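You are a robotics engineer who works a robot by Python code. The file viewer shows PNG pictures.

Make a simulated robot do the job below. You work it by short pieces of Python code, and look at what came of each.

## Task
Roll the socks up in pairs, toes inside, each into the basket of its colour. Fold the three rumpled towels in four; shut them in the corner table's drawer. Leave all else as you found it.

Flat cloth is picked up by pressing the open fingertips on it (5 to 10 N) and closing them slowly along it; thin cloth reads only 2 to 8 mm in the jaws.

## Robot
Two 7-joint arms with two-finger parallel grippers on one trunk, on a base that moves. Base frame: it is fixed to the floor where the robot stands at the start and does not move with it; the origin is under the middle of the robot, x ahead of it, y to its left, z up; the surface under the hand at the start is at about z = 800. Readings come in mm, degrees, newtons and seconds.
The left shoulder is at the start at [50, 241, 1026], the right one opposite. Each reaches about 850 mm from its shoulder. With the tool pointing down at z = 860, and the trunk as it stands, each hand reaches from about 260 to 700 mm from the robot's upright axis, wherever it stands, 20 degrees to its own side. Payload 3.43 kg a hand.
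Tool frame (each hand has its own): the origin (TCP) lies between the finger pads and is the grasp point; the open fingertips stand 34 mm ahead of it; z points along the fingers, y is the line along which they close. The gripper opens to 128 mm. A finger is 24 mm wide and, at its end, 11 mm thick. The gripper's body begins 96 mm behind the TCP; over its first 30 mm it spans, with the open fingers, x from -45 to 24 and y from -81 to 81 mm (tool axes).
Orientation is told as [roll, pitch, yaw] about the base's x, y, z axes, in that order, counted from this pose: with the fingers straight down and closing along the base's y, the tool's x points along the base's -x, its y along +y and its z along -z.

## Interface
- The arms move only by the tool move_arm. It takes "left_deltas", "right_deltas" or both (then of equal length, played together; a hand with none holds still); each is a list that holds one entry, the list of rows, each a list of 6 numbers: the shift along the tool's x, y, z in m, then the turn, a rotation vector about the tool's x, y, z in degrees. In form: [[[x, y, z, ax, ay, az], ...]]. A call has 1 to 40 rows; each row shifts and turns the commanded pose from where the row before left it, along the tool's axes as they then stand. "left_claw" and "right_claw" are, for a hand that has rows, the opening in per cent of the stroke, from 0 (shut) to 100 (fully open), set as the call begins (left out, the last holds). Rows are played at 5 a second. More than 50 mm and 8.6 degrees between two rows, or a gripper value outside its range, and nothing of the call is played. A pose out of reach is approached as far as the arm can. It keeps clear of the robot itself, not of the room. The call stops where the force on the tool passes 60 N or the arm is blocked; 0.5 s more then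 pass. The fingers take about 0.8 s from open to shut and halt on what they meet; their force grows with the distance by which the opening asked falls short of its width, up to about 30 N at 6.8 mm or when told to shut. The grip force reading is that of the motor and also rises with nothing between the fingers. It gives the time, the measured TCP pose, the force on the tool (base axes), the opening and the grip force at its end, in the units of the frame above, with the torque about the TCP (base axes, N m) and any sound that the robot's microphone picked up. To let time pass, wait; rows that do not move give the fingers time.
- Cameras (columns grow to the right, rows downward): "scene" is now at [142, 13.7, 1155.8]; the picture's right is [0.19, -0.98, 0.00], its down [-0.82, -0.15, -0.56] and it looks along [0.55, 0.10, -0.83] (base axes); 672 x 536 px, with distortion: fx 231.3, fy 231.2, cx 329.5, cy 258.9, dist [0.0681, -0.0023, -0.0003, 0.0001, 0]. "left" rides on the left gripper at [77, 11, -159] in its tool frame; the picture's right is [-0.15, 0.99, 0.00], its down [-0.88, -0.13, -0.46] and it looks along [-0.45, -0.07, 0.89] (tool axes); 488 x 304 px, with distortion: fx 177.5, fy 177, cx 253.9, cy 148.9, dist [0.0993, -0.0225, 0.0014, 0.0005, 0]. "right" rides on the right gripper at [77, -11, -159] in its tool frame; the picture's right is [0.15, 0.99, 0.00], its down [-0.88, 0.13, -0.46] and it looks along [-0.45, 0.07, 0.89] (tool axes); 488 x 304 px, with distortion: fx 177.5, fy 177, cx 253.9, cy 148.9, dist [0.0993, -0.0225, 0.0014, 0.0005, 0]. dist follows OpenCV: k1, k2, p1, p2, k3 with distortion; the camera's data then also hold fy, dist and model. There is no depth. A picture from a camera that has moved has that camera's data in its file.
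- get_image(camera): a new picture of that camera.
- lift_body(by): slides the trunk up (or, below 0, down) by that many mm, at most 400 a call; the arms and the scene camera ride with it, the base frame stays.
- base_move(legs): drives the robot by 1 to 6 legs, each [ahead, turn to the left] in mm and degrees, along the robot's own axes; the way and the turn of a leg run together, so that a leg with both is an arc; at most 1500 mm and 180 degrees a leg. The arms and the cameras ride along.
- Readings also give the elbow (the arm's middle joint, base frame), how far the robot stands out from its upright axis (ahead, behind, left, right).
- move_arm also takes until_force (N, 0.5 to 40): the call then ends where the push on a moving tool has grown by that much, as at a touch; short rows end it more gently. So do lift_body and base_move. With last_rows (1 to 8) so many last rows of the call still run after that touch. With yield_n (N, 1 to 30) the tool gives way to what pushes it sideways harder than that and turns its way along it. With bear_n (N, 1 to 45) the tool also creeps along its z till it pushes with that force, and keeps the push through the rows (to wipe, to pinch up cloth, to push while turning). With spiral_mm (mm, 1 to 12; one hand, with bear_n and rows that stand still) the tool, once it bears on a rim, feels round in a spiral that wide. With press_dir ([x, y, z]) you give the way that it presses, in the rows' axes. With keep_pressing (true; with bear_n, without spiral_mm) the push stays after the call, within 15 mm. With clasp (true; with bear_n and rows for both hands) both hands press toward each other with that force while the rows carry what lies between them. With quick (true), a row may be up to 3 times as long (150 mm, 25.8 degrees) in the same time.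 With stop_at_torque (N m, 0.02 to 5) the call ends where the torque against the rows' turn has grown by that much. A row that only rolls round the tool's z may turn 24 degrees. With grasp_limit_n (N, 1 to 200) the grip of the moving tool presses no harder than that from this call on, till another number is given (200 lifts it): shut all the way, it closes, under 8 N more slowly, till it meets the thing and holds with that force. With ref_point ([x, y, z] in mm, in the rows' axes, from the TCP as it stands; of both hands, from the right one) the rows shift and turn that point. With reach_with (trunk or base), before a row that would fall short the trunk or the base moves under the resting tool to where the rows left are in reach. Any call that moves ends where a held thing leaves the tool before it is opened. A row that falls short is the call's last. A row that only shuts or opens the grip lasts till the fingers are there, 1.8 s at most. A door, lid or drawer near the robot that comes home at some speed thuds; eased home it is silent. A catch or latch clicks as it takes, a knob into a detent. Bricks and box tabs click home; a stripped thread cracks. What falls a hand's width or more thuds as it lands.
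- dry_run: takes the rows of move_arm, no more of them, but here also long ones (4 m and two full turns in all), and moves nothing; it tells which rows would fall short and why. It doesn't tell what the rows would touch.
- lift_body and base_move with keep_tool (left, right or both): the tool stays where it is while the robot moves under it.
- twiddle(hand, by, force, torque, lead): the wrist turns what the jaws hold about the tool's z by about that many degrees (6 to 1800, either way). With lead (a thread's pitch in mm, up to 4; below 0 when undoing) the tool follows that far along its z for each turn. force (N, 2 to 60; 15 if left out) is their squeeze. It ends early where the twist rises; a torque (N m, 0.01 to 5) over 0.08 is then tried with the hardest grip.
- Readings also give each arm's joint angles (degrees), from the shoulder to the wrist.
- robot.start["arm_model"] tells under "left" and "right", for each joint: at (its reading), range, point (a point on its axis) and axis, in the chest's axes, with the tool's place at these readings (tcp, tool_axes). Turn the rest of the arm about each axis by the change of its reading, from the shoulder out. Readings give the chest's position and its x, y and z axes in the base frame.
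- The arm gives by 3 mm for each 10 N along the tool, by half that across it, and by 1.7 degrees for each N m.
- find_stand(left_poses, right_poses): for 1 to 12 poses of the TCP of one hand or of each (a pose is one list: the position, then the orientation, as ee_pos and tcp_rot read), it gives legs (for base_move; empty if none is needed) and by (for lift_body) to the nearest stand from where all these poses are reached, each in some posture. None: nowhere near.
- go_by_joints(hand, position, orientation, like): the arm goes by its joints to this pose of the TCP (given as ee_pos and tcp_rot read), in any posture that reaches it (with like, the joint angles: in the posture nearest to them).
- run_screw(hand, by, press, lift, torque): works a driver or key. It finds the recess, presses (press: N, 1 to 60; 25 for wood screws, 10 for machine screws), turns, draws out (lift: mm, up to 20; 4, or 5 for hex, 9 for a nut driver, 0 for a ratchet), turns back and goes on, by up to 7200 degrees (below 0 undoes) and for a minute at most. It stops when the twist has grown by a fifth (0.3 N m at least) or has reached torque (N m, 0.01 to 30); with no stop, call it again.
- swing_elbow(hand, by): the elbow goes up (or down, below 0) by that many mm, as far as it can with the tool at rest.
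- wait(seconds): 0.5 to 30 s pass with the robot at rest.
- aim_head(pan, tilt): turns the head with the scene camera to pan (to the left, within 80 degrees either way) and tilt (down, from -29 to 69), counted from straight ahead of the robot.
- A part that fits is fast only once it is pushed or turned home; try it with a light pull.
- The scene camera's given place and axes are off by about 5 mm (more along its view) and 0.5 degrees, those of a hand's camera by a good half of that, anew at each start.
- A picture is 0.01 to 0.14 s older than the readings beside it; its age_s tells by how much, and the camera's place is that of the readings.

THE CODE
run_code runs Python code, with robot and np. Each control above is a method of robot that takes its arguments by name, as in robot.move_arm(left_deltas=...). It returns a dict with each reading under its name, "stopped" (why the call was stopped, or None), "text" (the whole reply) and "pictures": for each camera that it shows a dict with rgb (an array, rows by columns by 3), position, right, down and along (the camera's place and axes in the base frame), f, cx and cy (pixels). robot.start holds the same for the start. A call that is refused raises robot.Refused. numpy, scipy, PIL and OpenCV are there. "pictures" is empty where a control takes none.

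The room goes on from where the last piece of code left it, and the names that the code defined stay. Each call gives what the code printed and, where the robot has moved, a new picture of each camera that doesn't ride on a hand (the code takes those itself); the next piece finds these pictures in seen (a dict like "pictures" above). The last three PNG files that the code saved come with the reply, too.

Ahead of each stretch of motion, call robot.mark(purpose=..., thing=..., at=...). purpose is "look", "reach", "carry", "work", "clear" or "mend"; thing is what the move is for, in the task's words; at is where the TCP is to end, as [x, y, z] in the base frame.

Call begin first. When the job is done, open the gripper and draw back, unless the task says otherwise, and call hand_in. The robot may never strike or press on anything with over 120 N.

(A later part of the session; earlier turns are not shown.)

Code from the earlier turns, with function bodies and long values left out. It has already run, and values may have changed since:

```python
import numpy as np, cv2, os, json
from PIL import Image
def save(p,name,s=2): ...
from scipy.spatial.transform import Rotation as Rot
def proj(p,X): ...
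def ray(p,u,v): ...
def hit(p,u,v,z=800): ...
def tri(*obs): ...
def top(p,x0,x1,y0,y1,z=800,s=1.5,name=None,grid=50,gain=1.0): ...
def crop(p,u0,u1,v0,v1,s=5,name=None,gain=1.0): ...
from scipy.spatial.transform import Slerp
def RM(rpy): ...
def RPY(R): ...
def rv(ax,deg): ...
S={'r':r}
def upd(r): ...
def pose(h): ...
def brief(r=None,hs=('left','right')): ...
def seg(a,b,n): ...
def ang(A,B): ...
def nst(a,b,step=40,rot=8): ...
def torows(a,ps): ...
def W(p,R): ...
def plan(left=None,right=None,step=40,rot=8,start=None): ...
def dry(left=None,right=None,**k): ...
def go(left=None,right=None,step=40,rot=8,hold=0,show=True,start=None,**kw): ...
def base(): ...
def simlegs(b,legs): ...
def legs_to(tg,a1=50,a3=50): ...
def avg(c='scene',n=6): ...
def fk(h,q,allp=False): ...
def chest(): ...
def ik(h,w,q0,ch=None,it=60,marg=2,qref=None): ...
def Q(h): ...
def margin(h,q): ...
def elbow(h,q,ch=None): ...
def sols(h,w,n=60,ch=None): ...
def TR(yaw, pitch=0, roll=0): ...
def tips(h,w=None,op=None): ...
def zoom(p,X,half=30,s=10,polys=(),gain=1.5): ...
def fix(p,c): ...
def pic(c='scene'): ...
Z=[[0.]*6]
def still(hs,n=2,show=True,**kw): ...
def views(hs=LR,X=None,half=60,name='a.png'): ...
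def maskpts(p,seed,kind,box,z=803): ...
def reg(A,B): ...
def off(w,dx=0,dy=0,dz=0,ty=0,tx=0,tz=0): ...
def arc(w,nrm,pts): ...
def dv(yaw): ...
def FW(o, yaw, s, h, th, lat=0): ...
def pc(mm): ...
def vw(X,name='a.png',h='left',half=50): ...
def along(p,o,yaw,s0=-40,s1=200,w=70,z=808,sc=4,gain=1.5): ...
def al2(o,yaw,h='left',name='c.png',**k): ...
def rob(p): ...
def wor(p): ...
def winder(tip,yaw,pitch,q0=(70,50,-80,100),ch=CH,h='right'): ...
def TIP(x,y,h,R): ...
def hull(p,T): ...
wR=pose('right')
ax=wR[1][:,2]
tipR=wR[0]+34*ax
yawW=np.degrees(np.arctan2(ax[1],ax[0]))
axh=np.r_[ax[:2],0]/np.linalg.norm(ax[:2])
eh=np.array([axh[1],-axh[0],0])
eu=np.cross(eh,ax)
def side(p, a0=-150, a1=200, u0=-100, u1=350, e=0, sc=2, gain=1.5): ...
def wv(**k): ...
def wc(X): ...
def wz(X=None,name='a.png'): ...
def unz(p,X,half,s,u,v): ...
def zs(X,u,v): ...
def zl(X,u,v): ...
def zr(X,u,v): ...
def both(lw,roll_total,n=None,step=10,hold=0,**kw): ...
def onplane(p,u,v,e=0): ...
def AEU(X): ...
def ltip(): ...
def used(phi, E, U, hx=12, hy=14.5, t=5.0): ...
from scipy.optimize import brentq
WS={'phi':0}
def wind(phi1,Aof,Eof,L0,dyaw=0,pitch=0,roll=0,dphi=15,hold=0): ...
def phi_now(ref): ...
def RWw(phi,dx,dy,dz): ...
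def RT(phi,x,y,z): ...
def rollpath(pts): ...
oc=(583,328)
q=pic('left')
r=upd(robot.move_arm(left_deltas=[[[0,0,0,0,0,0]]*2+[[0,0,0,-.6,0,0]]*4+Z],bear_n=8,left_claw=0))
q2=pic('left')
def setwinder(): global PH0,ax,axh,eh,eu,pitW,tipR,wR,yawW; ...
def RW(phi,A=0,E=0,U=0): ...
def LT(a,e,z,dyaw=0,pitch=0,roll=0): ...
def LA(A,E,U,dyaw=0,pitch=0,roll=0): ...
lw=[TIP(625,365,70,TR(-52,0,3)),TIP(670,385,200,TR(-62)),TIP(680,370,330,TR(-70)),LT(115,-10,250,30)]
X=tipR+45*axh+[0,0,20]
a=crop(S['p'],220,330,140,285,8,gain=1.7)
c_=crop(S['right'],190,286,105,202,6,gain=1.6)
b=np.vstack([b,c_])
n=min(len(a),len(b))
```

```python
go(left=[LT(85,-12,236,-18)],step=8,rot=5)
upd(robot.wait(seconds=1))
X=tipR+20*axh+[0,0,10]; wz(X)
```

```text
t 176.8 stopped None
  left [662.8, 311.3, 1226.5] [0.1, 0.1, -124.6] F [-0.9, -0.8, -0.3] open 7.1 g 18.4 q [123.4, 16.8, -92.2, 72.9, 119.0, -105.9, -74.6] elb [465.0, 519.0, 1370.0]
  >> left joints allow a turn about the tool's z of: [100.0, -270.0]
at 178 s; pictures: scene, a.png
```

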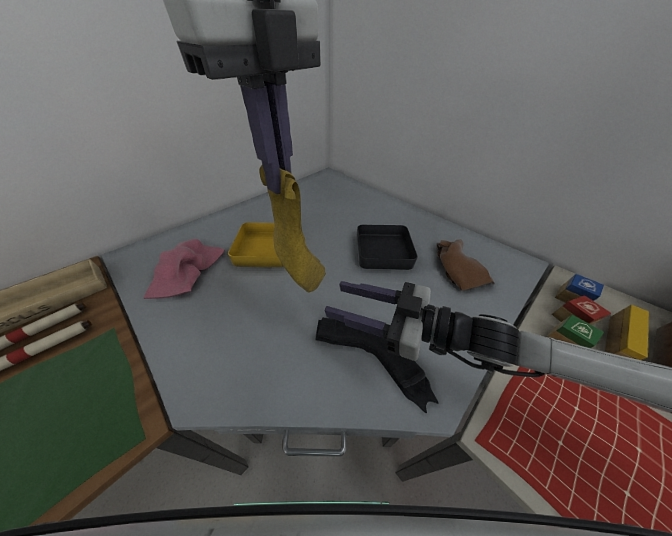

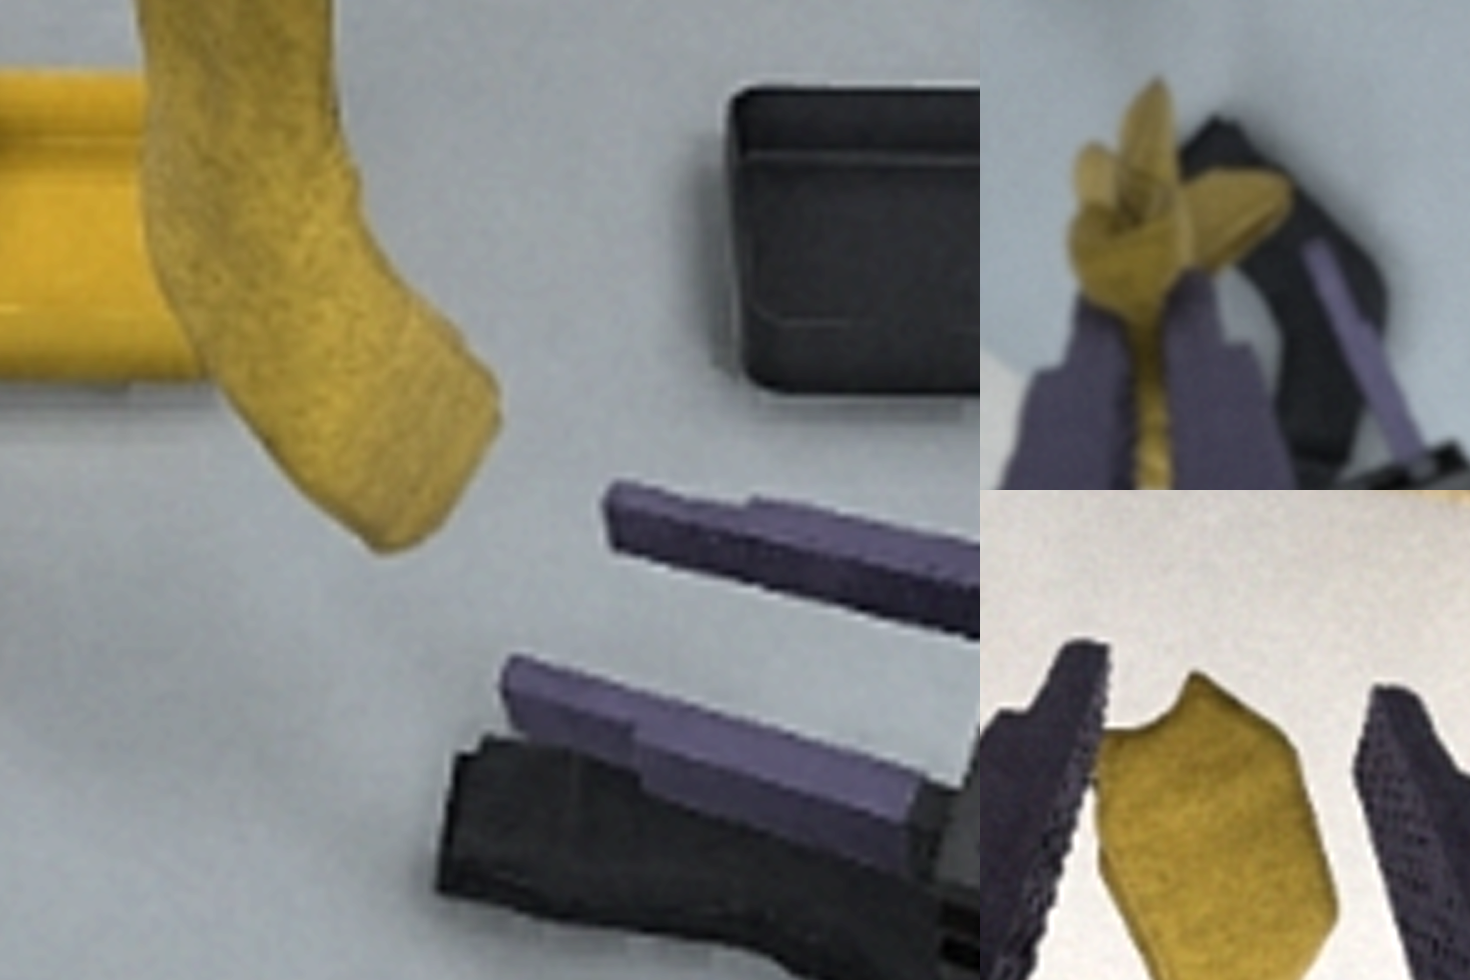

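```python
for nm,ob in [('inner',[zr(X,1100,735),zl(X,1290,190)]),('outer',[zr(X,1197,675),zl(X,1215,170)]),('outer s',[zr(X,1197,675),zs(X,395,548)]),('inner s',[zr(X,1100,735),zs(X,497,400)]),('shoulder',[zr(X,1293,745),zs(X,385,552)])]:
    Y,e=tri(*ob); print(nm,wc(Y),e)
```

```text
inner [36. 35. 18.] [1.2, 1.2]
outer [55. 10.  1.] [0.5, 0.5]
outer s [55.  5. -2.] [5.3, 5.3]
inner s [43. 40. 23.] [5.8, 5.8]
shoulder [ 47. -18.  17.] [2.2, 2.2]
at 178 s; pictures: none, as the robot has not moved
```

```python
def around(tc,rel,dy0,th,z):
    t=np.radians(th); a=rel[0]*np.cos(t)+rel[1]*np.sin(t); e=-rel[0]*np.sin(t)+rel[1]*np.cos(t)
    return LT(tc[0]-a,tc[1]-e,z,dy0+th)
lw=[around((38,8-8*f),(-47,20),-18,-80*f,236-20*f) for f in(.25,.5,.75,1)]
dry(left=lw,rot=7)
go(left=lw,rot=7)
upd(robot.wait(seconds=1))
X=tipR+15*axh+[0,0,5]; wz(X)
```

```text
every row is in reach
t 181.3 stopped None
  left [709.7, 277.9, 1206.0] [0.0, -0.4, 155.6] F [-0.3, -0.9, -1.0] open 7.1 g 17.9 q [116.0, 6.0, -86.8, 57.5, 109.5, -108.7, -158.6] elb [500.0, 466.0, 1341.0]
  >> left joints allow a turn about the tool's z of: [10.0, -350.0]
at 182 s; pictures: scene, a.png
```

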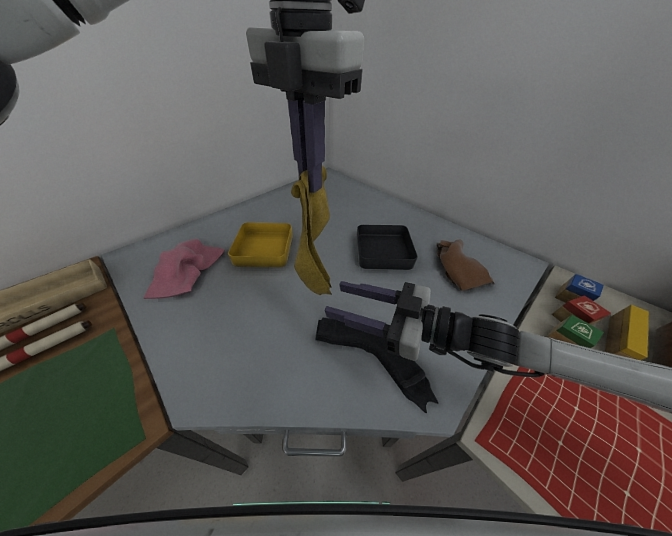

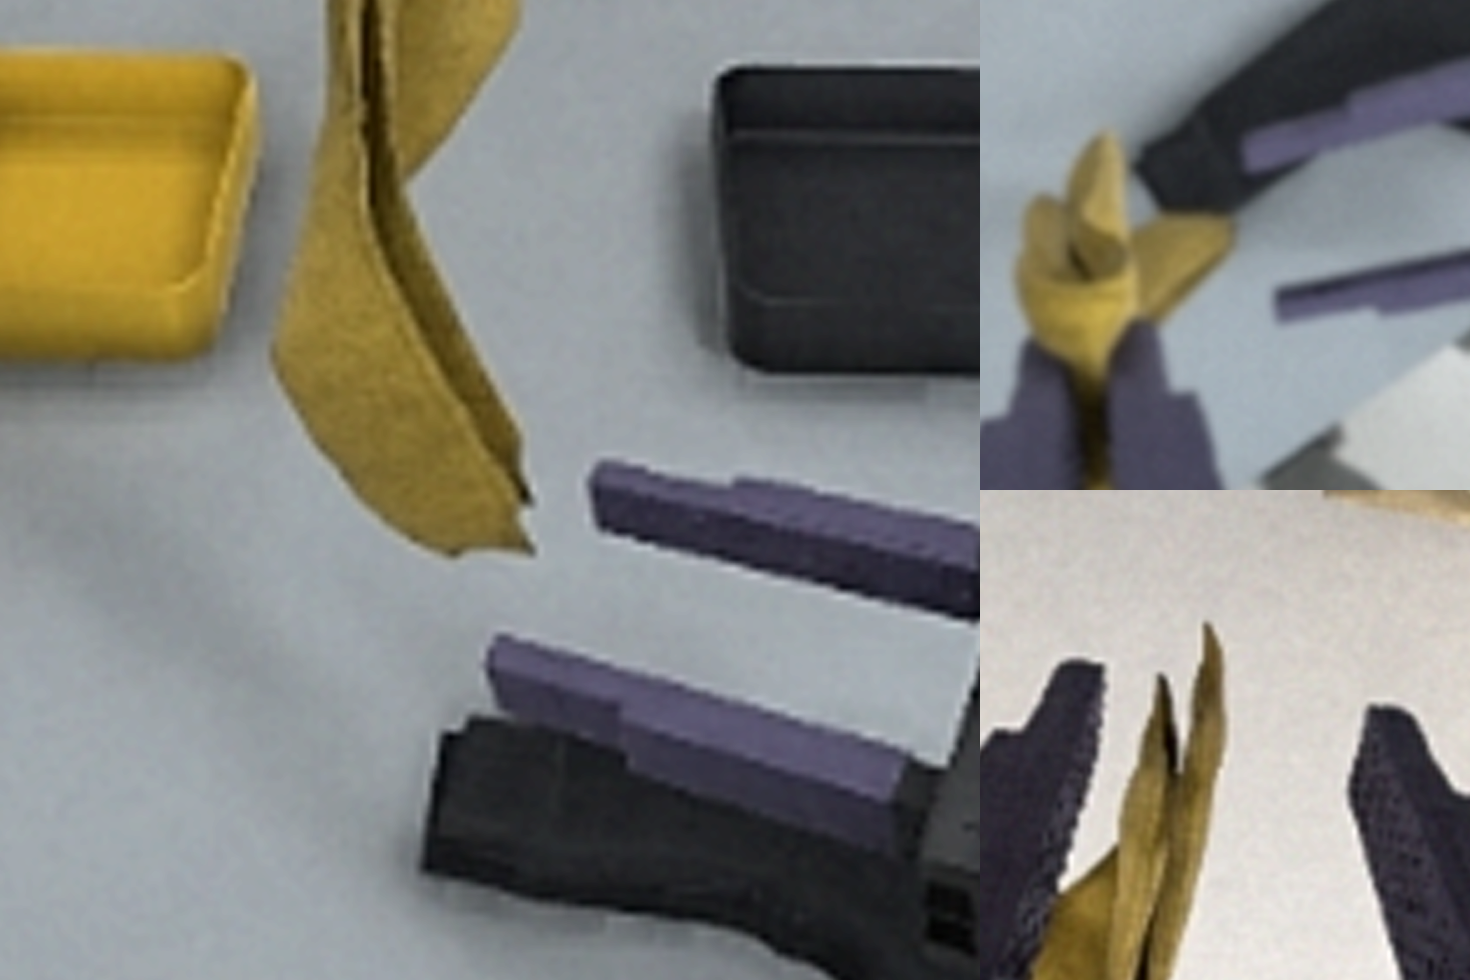

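```python
Y,e=tri(zs(X,455,557),zr(X,1208,622)); print('outer spike',AEU(Y),e)
Y2,e=tri(zs(X,533,503),zr(X,1162,677)); print('far sock spike',AEU(Y2),e)
for nm,uv in [('inner spike',(533,553)),('outer spike',(455,557)),('inner shoulder',(505,495)),('outer shoulder',(390,525)),('inner up',(440,390)),('outer up',(320,450)),('heel',(275,360))]: print(nm,AEU(onplane(*zs(X,*uv),7)))
print('left tips',AEU(ltip()))
```

```text
outer spike [ 39.1   9.8 -13.1] [1.4, 1.4]
far sock spike [17.5 23.1 -1.1] [5.6, 5.6]
inner spike [5.6 7.  4.9]
outer spike [35.4  7.  -6.8]
inner shoulder [ 9.9  7.  28.6]
outer shoulder [57.1  7.   1. ]
inner up [22.   7.  67.3]
outer up [74.6  7.  29.5]
heel [79.   7.  65.7]
left tips [ 19.2  42.6 224.7]
at 182 s; pictures: none, as the robot has not moved
```

```python
l0=pose('left'); d=-39*ax-10*eh-21*eu
go(left=[(l0[0]+d,l0[1])],step=9,hold=3,show=False)
q=pic('right'); qs=pic('scene')
still(['right'],5,right_claw=0,grasp_limit_n=200)
print(AEU(ltip()))
lw=[LA(-40,20,206,-60),LA(-55,8,204,0)]
go(left=lw,step=10,rot=8.5)
X=tipR+[0,0,10]; wz(X)
```

```text
t 186.4 stopped None
  right [641.1, 195.2, 963.6] [-0.6, -77.9, 73.9] F [-4.6, 2.1, 2.8] open 3.7 g 30.4 q [45.3, 59.6, -79.2, 122.0, -155.0, 0.3, -149.1] elb [476.0, -300.0, 1085.0]
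  >> right joints allow a turn about the tool's z of: [360.0, -30.0]
[-20.   32.  203.7]
t 189.5 stopped None
  left [654.9, 214.2, 1201.6] [0.2, -0.1, -106.3] F [0.3, -0.9, 0.1] open 7.1 g 18.4 q [123.9, 4.1, -94.5, 69.8, 122.5, -99.5, -48.8] elb [482.0, 453.0, 1377.0]
  >> left joints allow a turn about the tool's z of: [130.0, -240.0]
at 190 s; pictures: scene, a.png
```

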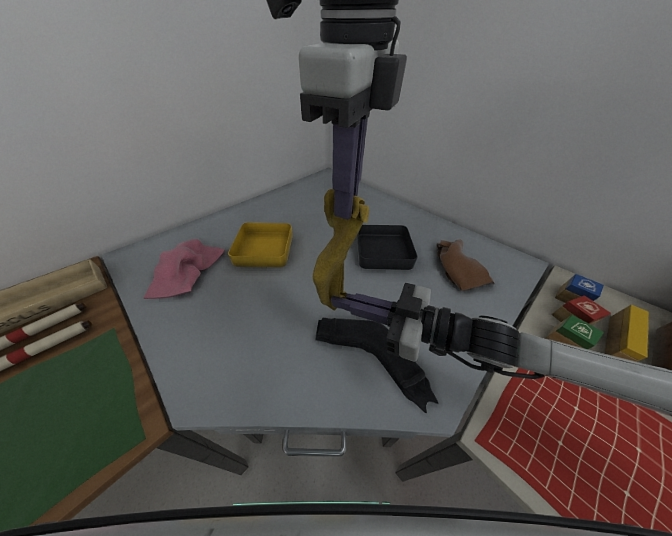

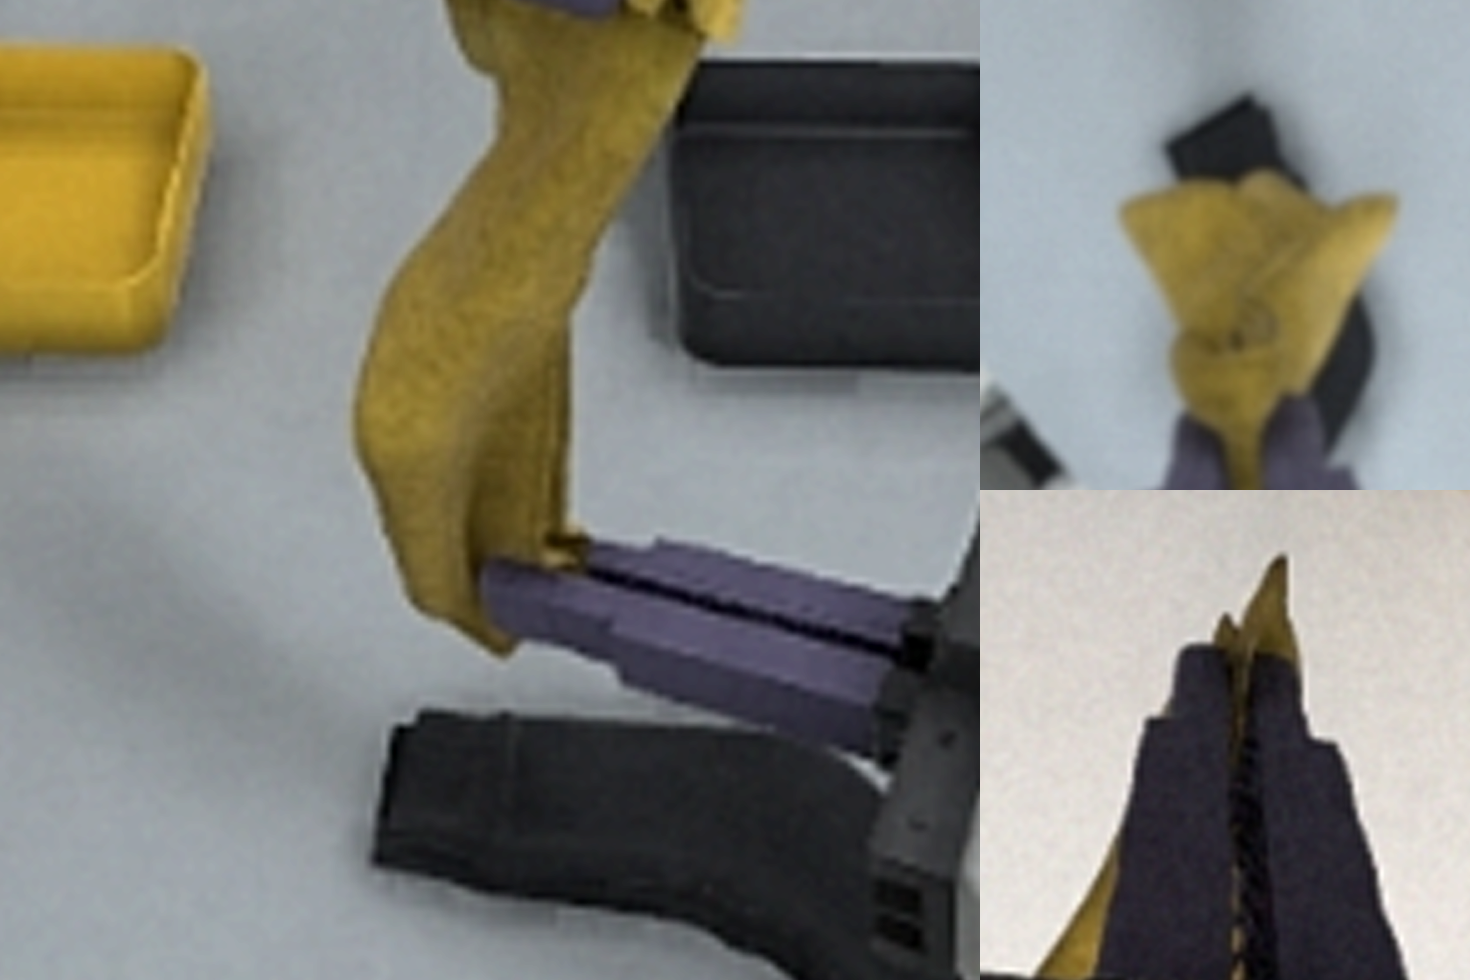

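```python
def wind(phi1,Aof,Eof,L0,dyaw=0,pitch=0,roll=0,dphi=15,hold=0,hy=13,t=4.5):
    phi0=WS['phi']; n=int(np.ceil(abs(phi1-phi0)/dphi)); a=pose('left'); ps=[]
    R1=TR(yawW-180+dyaw,pitch,roll); sl=Slerp([0,1],Rot.from_matrix([a[1],R1])); A0,E0,U0=AEU(ltip()); Ls=used(phi0,E0,U0,hy=hy,t=t)
    for i in range(1,n+1):
        f=i/n; ph=phi0+(phi1-phi0)*f; A=A0+(Aof-A0)*f; E=E0+(Eof-E0)*f; L=Ls+(L0-Ls)*min(1,2*f)
        U=brentq(lambda u:used(ph,E,u,hy=hy,t=t)-L,25,400); R=sl(f).as_matrix()
        ps.append((tipR+A*ax+E*eh+U*eu-34*R[:,2],R))
    r=upd(robot.move_arm(left_deltas=[torows(a,ps)],right_deltas=[[[0,0,0,0,0,(phi1-phi0)/n]]*n])); WS['phi']=phi1; brief(); print(AEU(ltip()))
WS['phi']=0; L0=used(0,8,204)+15; print(L0)
robot.mark(purpose='work',thing='yellow socks: wind into a roll from the toes',at=wR[0].round().tolist())
wind(120,-62,12,L0)
wz(X)
```

```text
207.16659439142902
t 192.3 stopped None
  left [655.5, 204.1, 1193.7] [0.1, 0.1, -106.7] F [-0.7, 0.9, -1.4] open 7.1 g 18.1 q [123.9, 2.6, -95.8, 69.4, 123.1, -98.1, -48.8] elb [484.0, 445.0, 1377.0]
  right [641.1, 195.1, 963.9] [76.2, 29.3, -23.3] F [-3.3, 3.2, 4.0] open 3.7 g 30.5 q [40.3, 58.9, -73.3, 121.7, -86.4, 3.1, -98.9] elb [468.0, -300.0, 1074.0]
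  >> left joints allow a turn about the tool's z of: [130.0, -240.0] | right joints allow a turn about the tool's z of: [360.0, -150.0]
[-62.3  11.8 194.6]
at 193 s; pictures: scene, a.png
```

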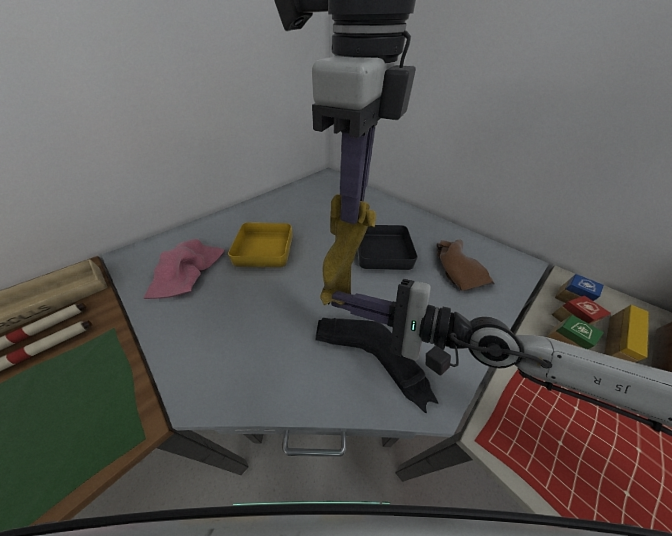

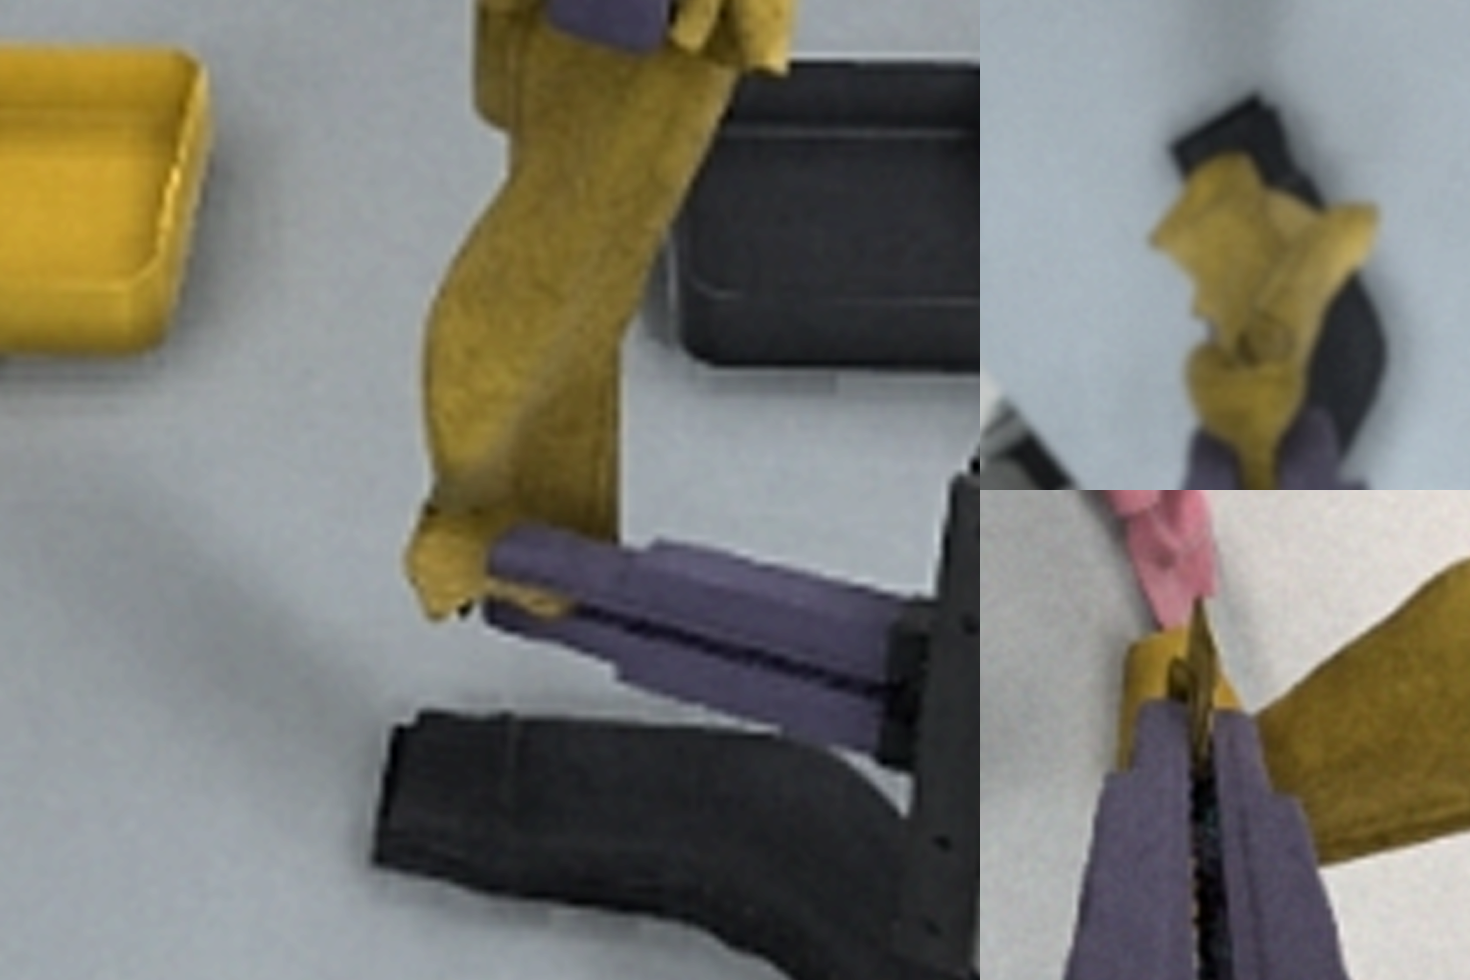

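```python
L0+=6
wind(300,-42,14,L0,pitch=6)
wz(X)
```

```text
t 196.1 stopped None
  left [661.6, 215.9, 1138.2] [0.0, -6.0, -106.2] F [-2.0, -0.6, -1.2] open 7.1 g 18.3 q [117.3, 9.2, -97.0, 77.6, 121.2, -89.6, -48.1] elb [495.0, 483.0, 1345.0]
  right [641.7, 195.6, 964.8] [-76.0, -29.3, 156.7] F [-4.0, 3.8, 5.4] open 3.7 g 29.6 q [46.9, 59.6, -80.6, 121.8, 1.1, 0.0, -4.4] elb [479.0, -300.0, 1089.0]
  >> left joints allow a turn about the tool's z of: [130.0, -240.0] | right joints allow a turn about the tool's z of: [260.0, -330.0]
[-41.4  14.2 142.5]
at 197 s; pictures: scene, a.png
```

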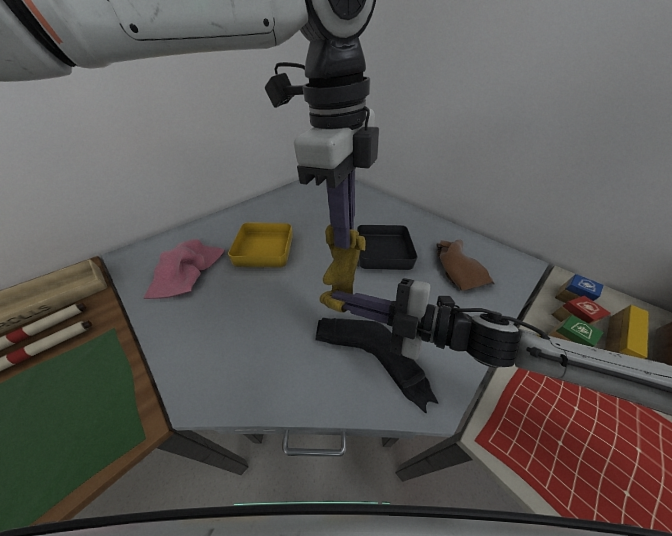

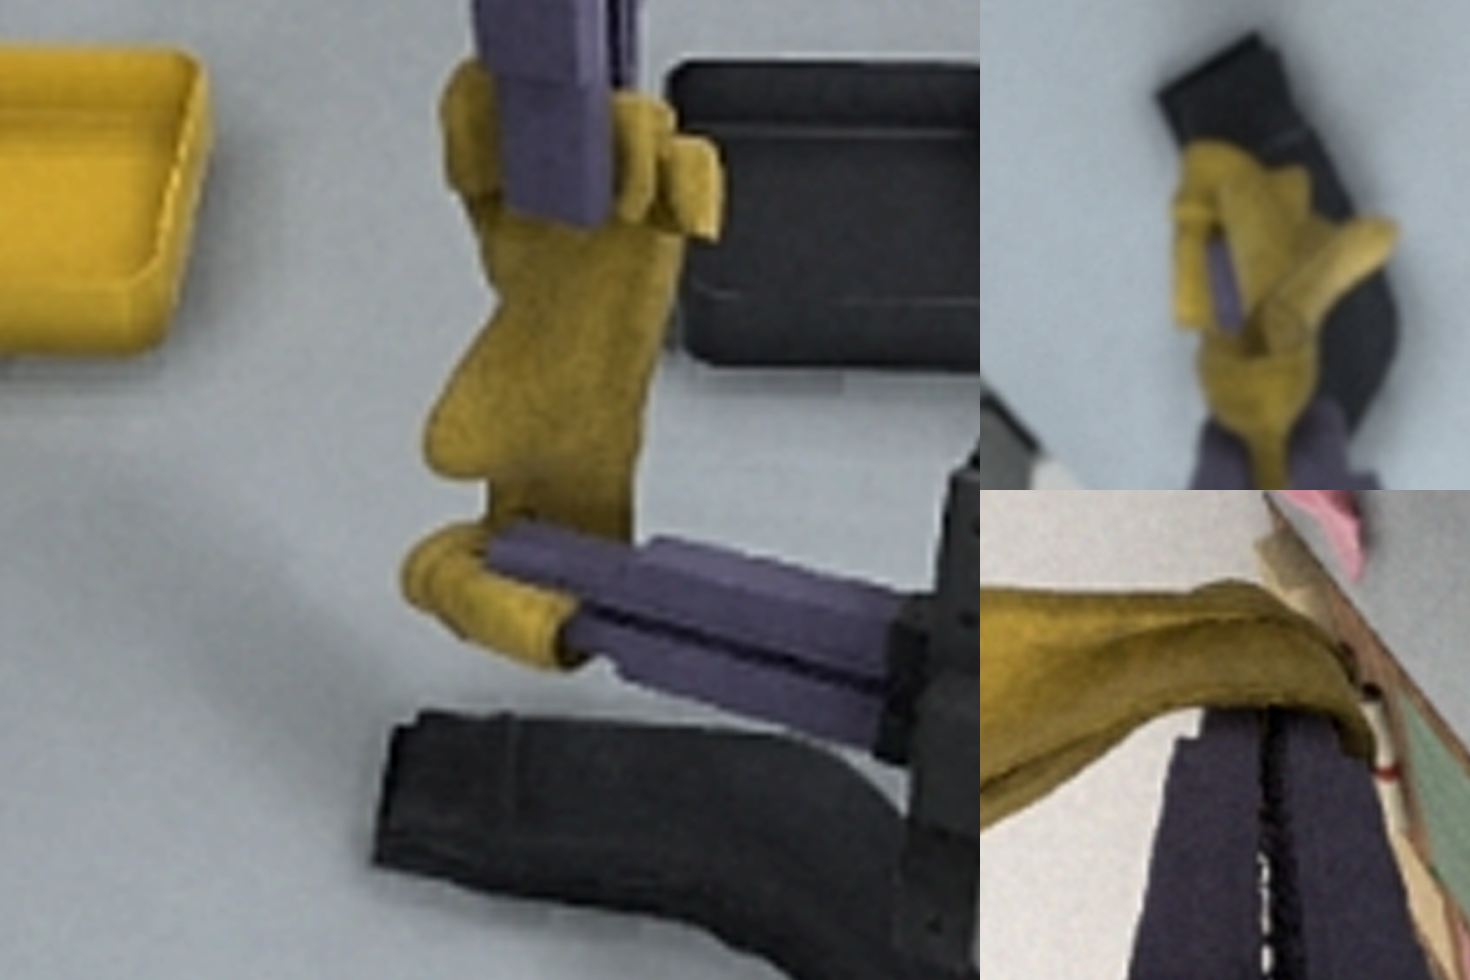

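```python
wind(450,-10,16,L0-2,pitch=12)
wz(X)
```

```text
t 199.6 stopped None
  left [669.9, 236.7, 1078.1] [-0.1, -11.8, -106.9] F [-2.2, -3.1, -3.5] open 7.1 g 18.2 q [109.9, 15.7, -98.7, 82.5, 118.7, -82.3, -51.9] elb [499.0, 520.0, 1305.0]
  right [641.9, 195.3, 964.5] [78.1, 0.3, -16.2] F [-3.4, 3.6, 6.8] open 3.7 g 29.8 q [51.7, 60.0, -86.3, 121.5, 77.4, 2.9, 70.7] elb [486.0, -300.0, 1099.0]
  >> left joints allow a turn about the tool's z of: [120.0, -250.0] | right joints allow a turn about the tool's z of: [110.0, -360.0]
[-10.4  16.2  88.3]
at 200 s; pictures: scene, a.png
```

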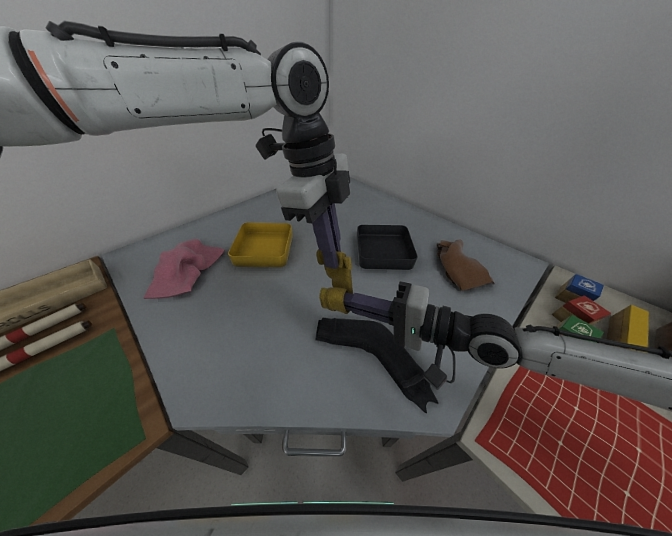

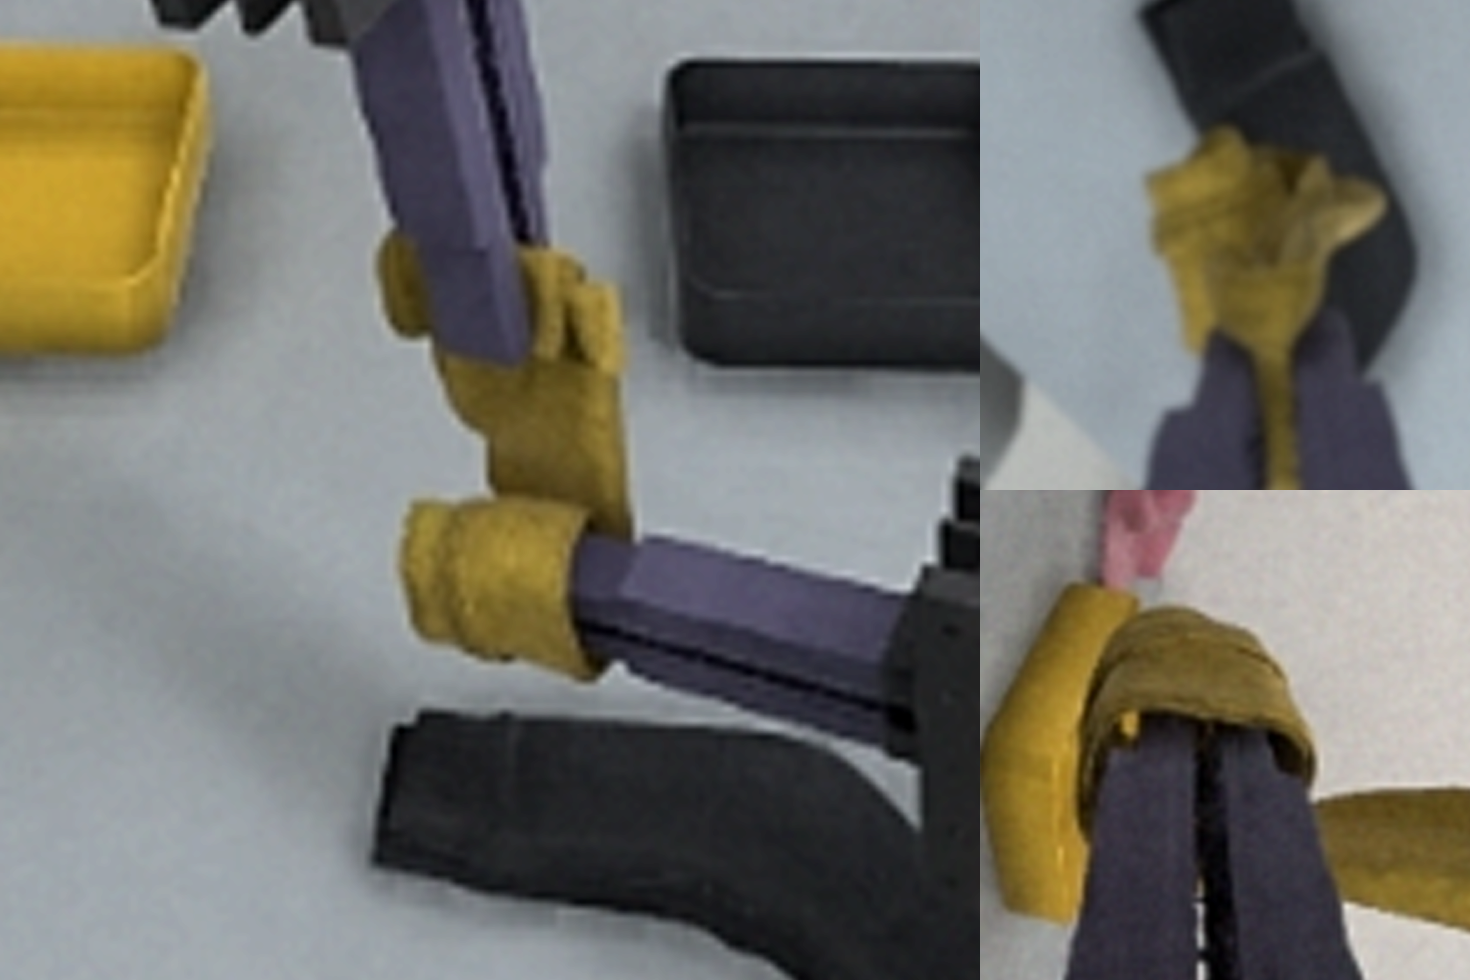

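```python
for ph,E,U in[(455,8,70),(460,-4,54),(465,-17,41),(470,-29,31)]: print(used(ph,E,U,hy=13,t=4.5))
both([LA(-5,7,68,0,12),LA(-2,-5,52,0,12),LA(0,-17,40,0,12),LA(1,-29,30,0,12)],24,step=10); WS['phi']+=24
wz(X)
```

```text
190.08044930750378
181.13874096872968
182.16191574821454
189.95339206046066
t 202.2 stopped None
  left [626.6, 247.6, 1020.9] [0.7, -12.4, -106.5] F [3.9, -2.7, 2.6] open 7.4 g 18.9 q [107.2, 22.7, -102.6, 98.7, 113.2, -72.7, -44.7] elb [488.0, 555.0, 1287.0]
  right [638.7, 196.4, 963.1] [76.9, 23.2, -21.0] F [-7.7, 4.6, 3.4] open 3.7 g 29.3 q [57.1, 59.8, -92.9, 121.6, 83.8, 5.6, 89.0] elb [494.0, -298.0, 1110.0]
  >> left joints allow a turn about the tool's z of: [130.0, -250.0] | right joints allow a turn about the tool's z of: [160.0, -360.0]
at 203 s; pictures: scene, a.png
```

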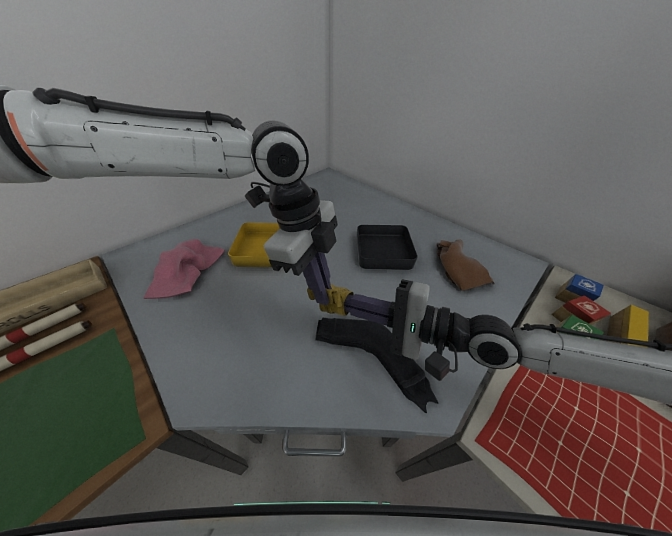

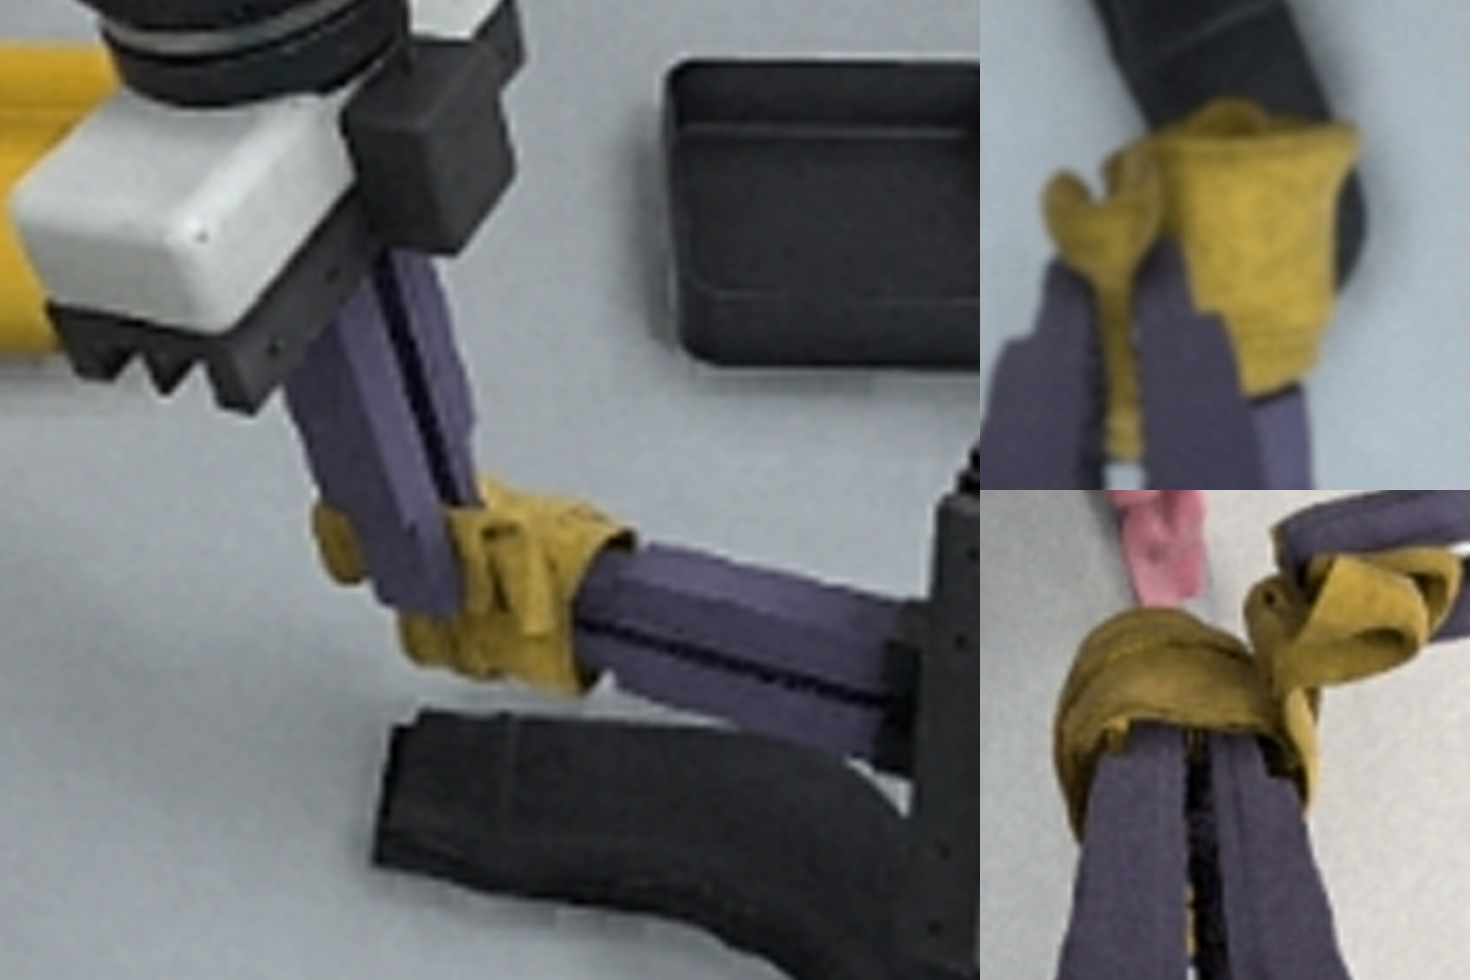

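```python
r=upd(robot.move_arm(right_deltas=[[[0,0,0,0,0,-10]]*3])); WS['phi']-=30; brief()
go(left=[LA(1,-34,33,0,12),LA(1,-39,38,0,12),LA(1,-42,50,0,12),LA(4,-38,64,0,12)],step=8,left_claw=pc(24),grasp_limit_n=200,show=False)
go(left=[LA(19,-8,52,0,12)],step=14,left_claw=pc(84),hold=1)
wz(X)
```

```text
t 204.0 stopped None
  left [625.8, 248.3, 1019.8] [0.2, -12.3, -106.5] F [0.3, -0.7, 1.7] open 7.1 g 18.7 q [107.1, 22.6, -102.6, 98.4, 113.4, -73.1, -44.9] elb [489.0, 554.0, 1287.0]
  right [641.2, 195.0, 963.5] [77.9, -6.0, -14.9] F [-4.6, 3.1, 3.4] open 3.7 g 29.6 q [50.7, 60.0, -85.3, 121.6, 75.3, 2.4, 66.1] elb [484.0, -300.0, 1097.0]
  >> right joints allow a turn about the tool's z of: [190.0, -360.0]
t 206.7 stopped None
  left [652.1, 264.0, 1036.6] [0.2, -11.8, -106.5] F [0.7, -1.1, 1.5] open 83.4 g 0.1 q [107.4, 22.3, -101.7, 92.1, 114.8, -76.9, -50.2] elb [489.0, 553.0, 1290.0]
  >> left joints allow a turn about the tool's z of: [120.0, -250.0]
at 207 s; pictures: scene, a.png
```

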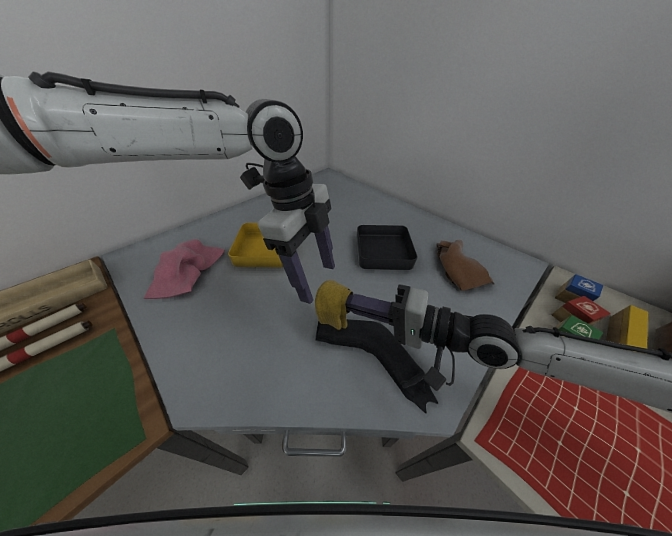

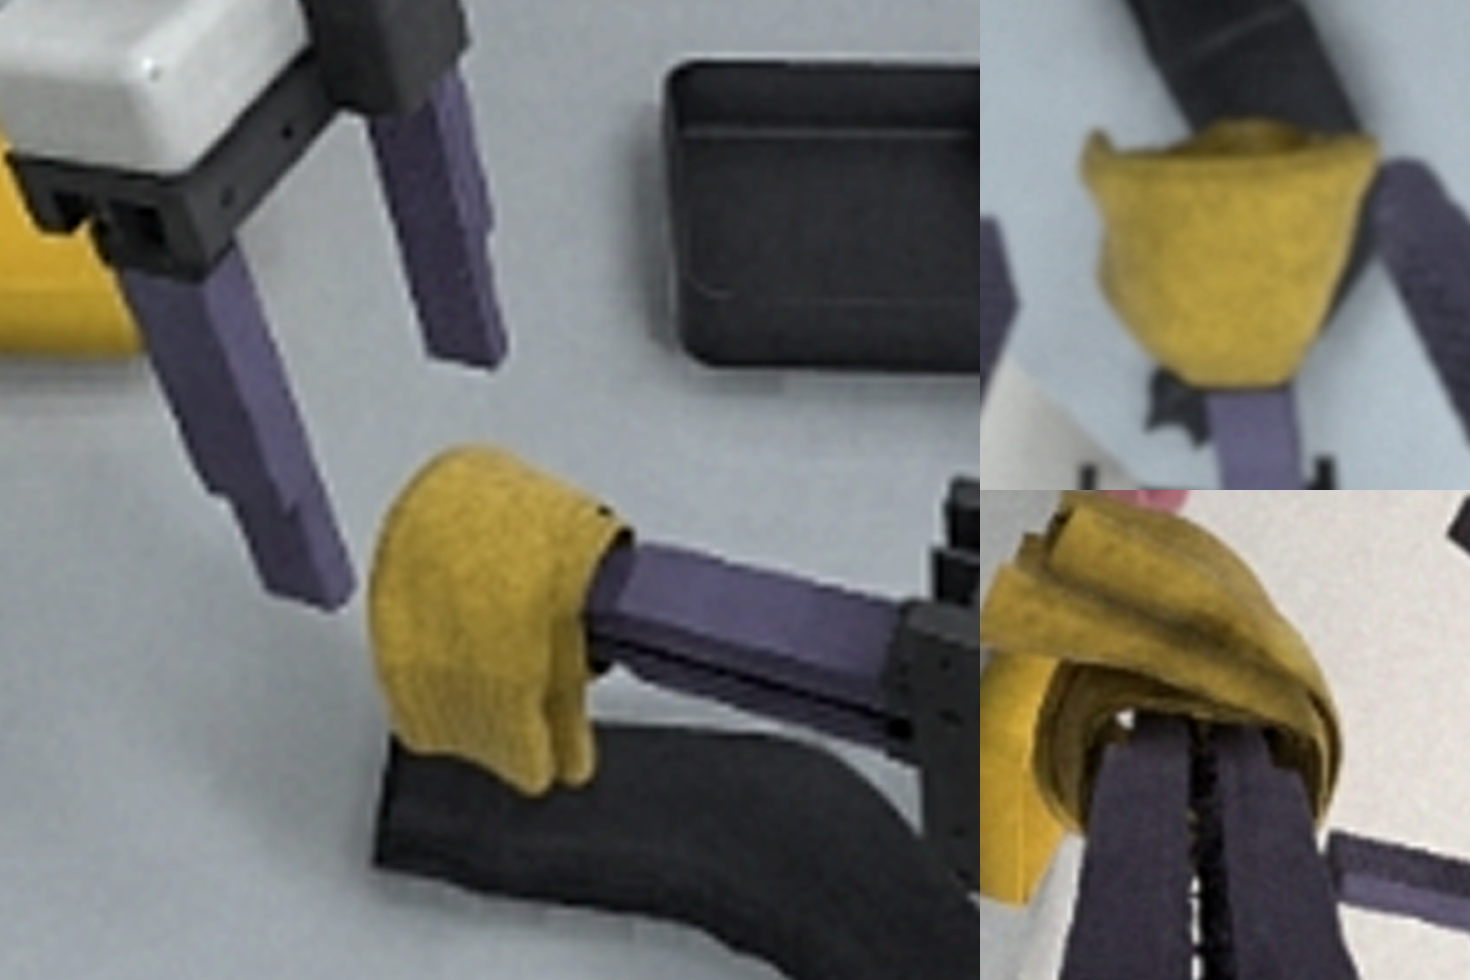

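```python
r=upd(robot.move_arm(right_deltas=[[[0,0,0,0,0,11]]*5])); WS['phi']+=55; brief(r,['right'])
wz(X)
for nm,uv,e in [('cuff inner',(560,730),-25)]: pass
Image.fromarray(side(S['p'],a0=-70,a1=70,u0=-80,u1=70,e=-22,sc=6)).save('b.png')
```

```text
t 208.6 stopped None
  right [641.4, 195.0, 963.6] [72.2, 47.4, -29.6] F [-3.4, 2.8, 3.6] open 3.7 g 29.7 q [57.3, 59.9, -93.2, 121.4, 86.0, 6.0, 112.0] elb [494.0, -298.0, 1112.0]
  >> right joints allow a turn about the tool's z of: [60.0, -360.0]
at 209 s; pictures: scene, a.png, b.png
```

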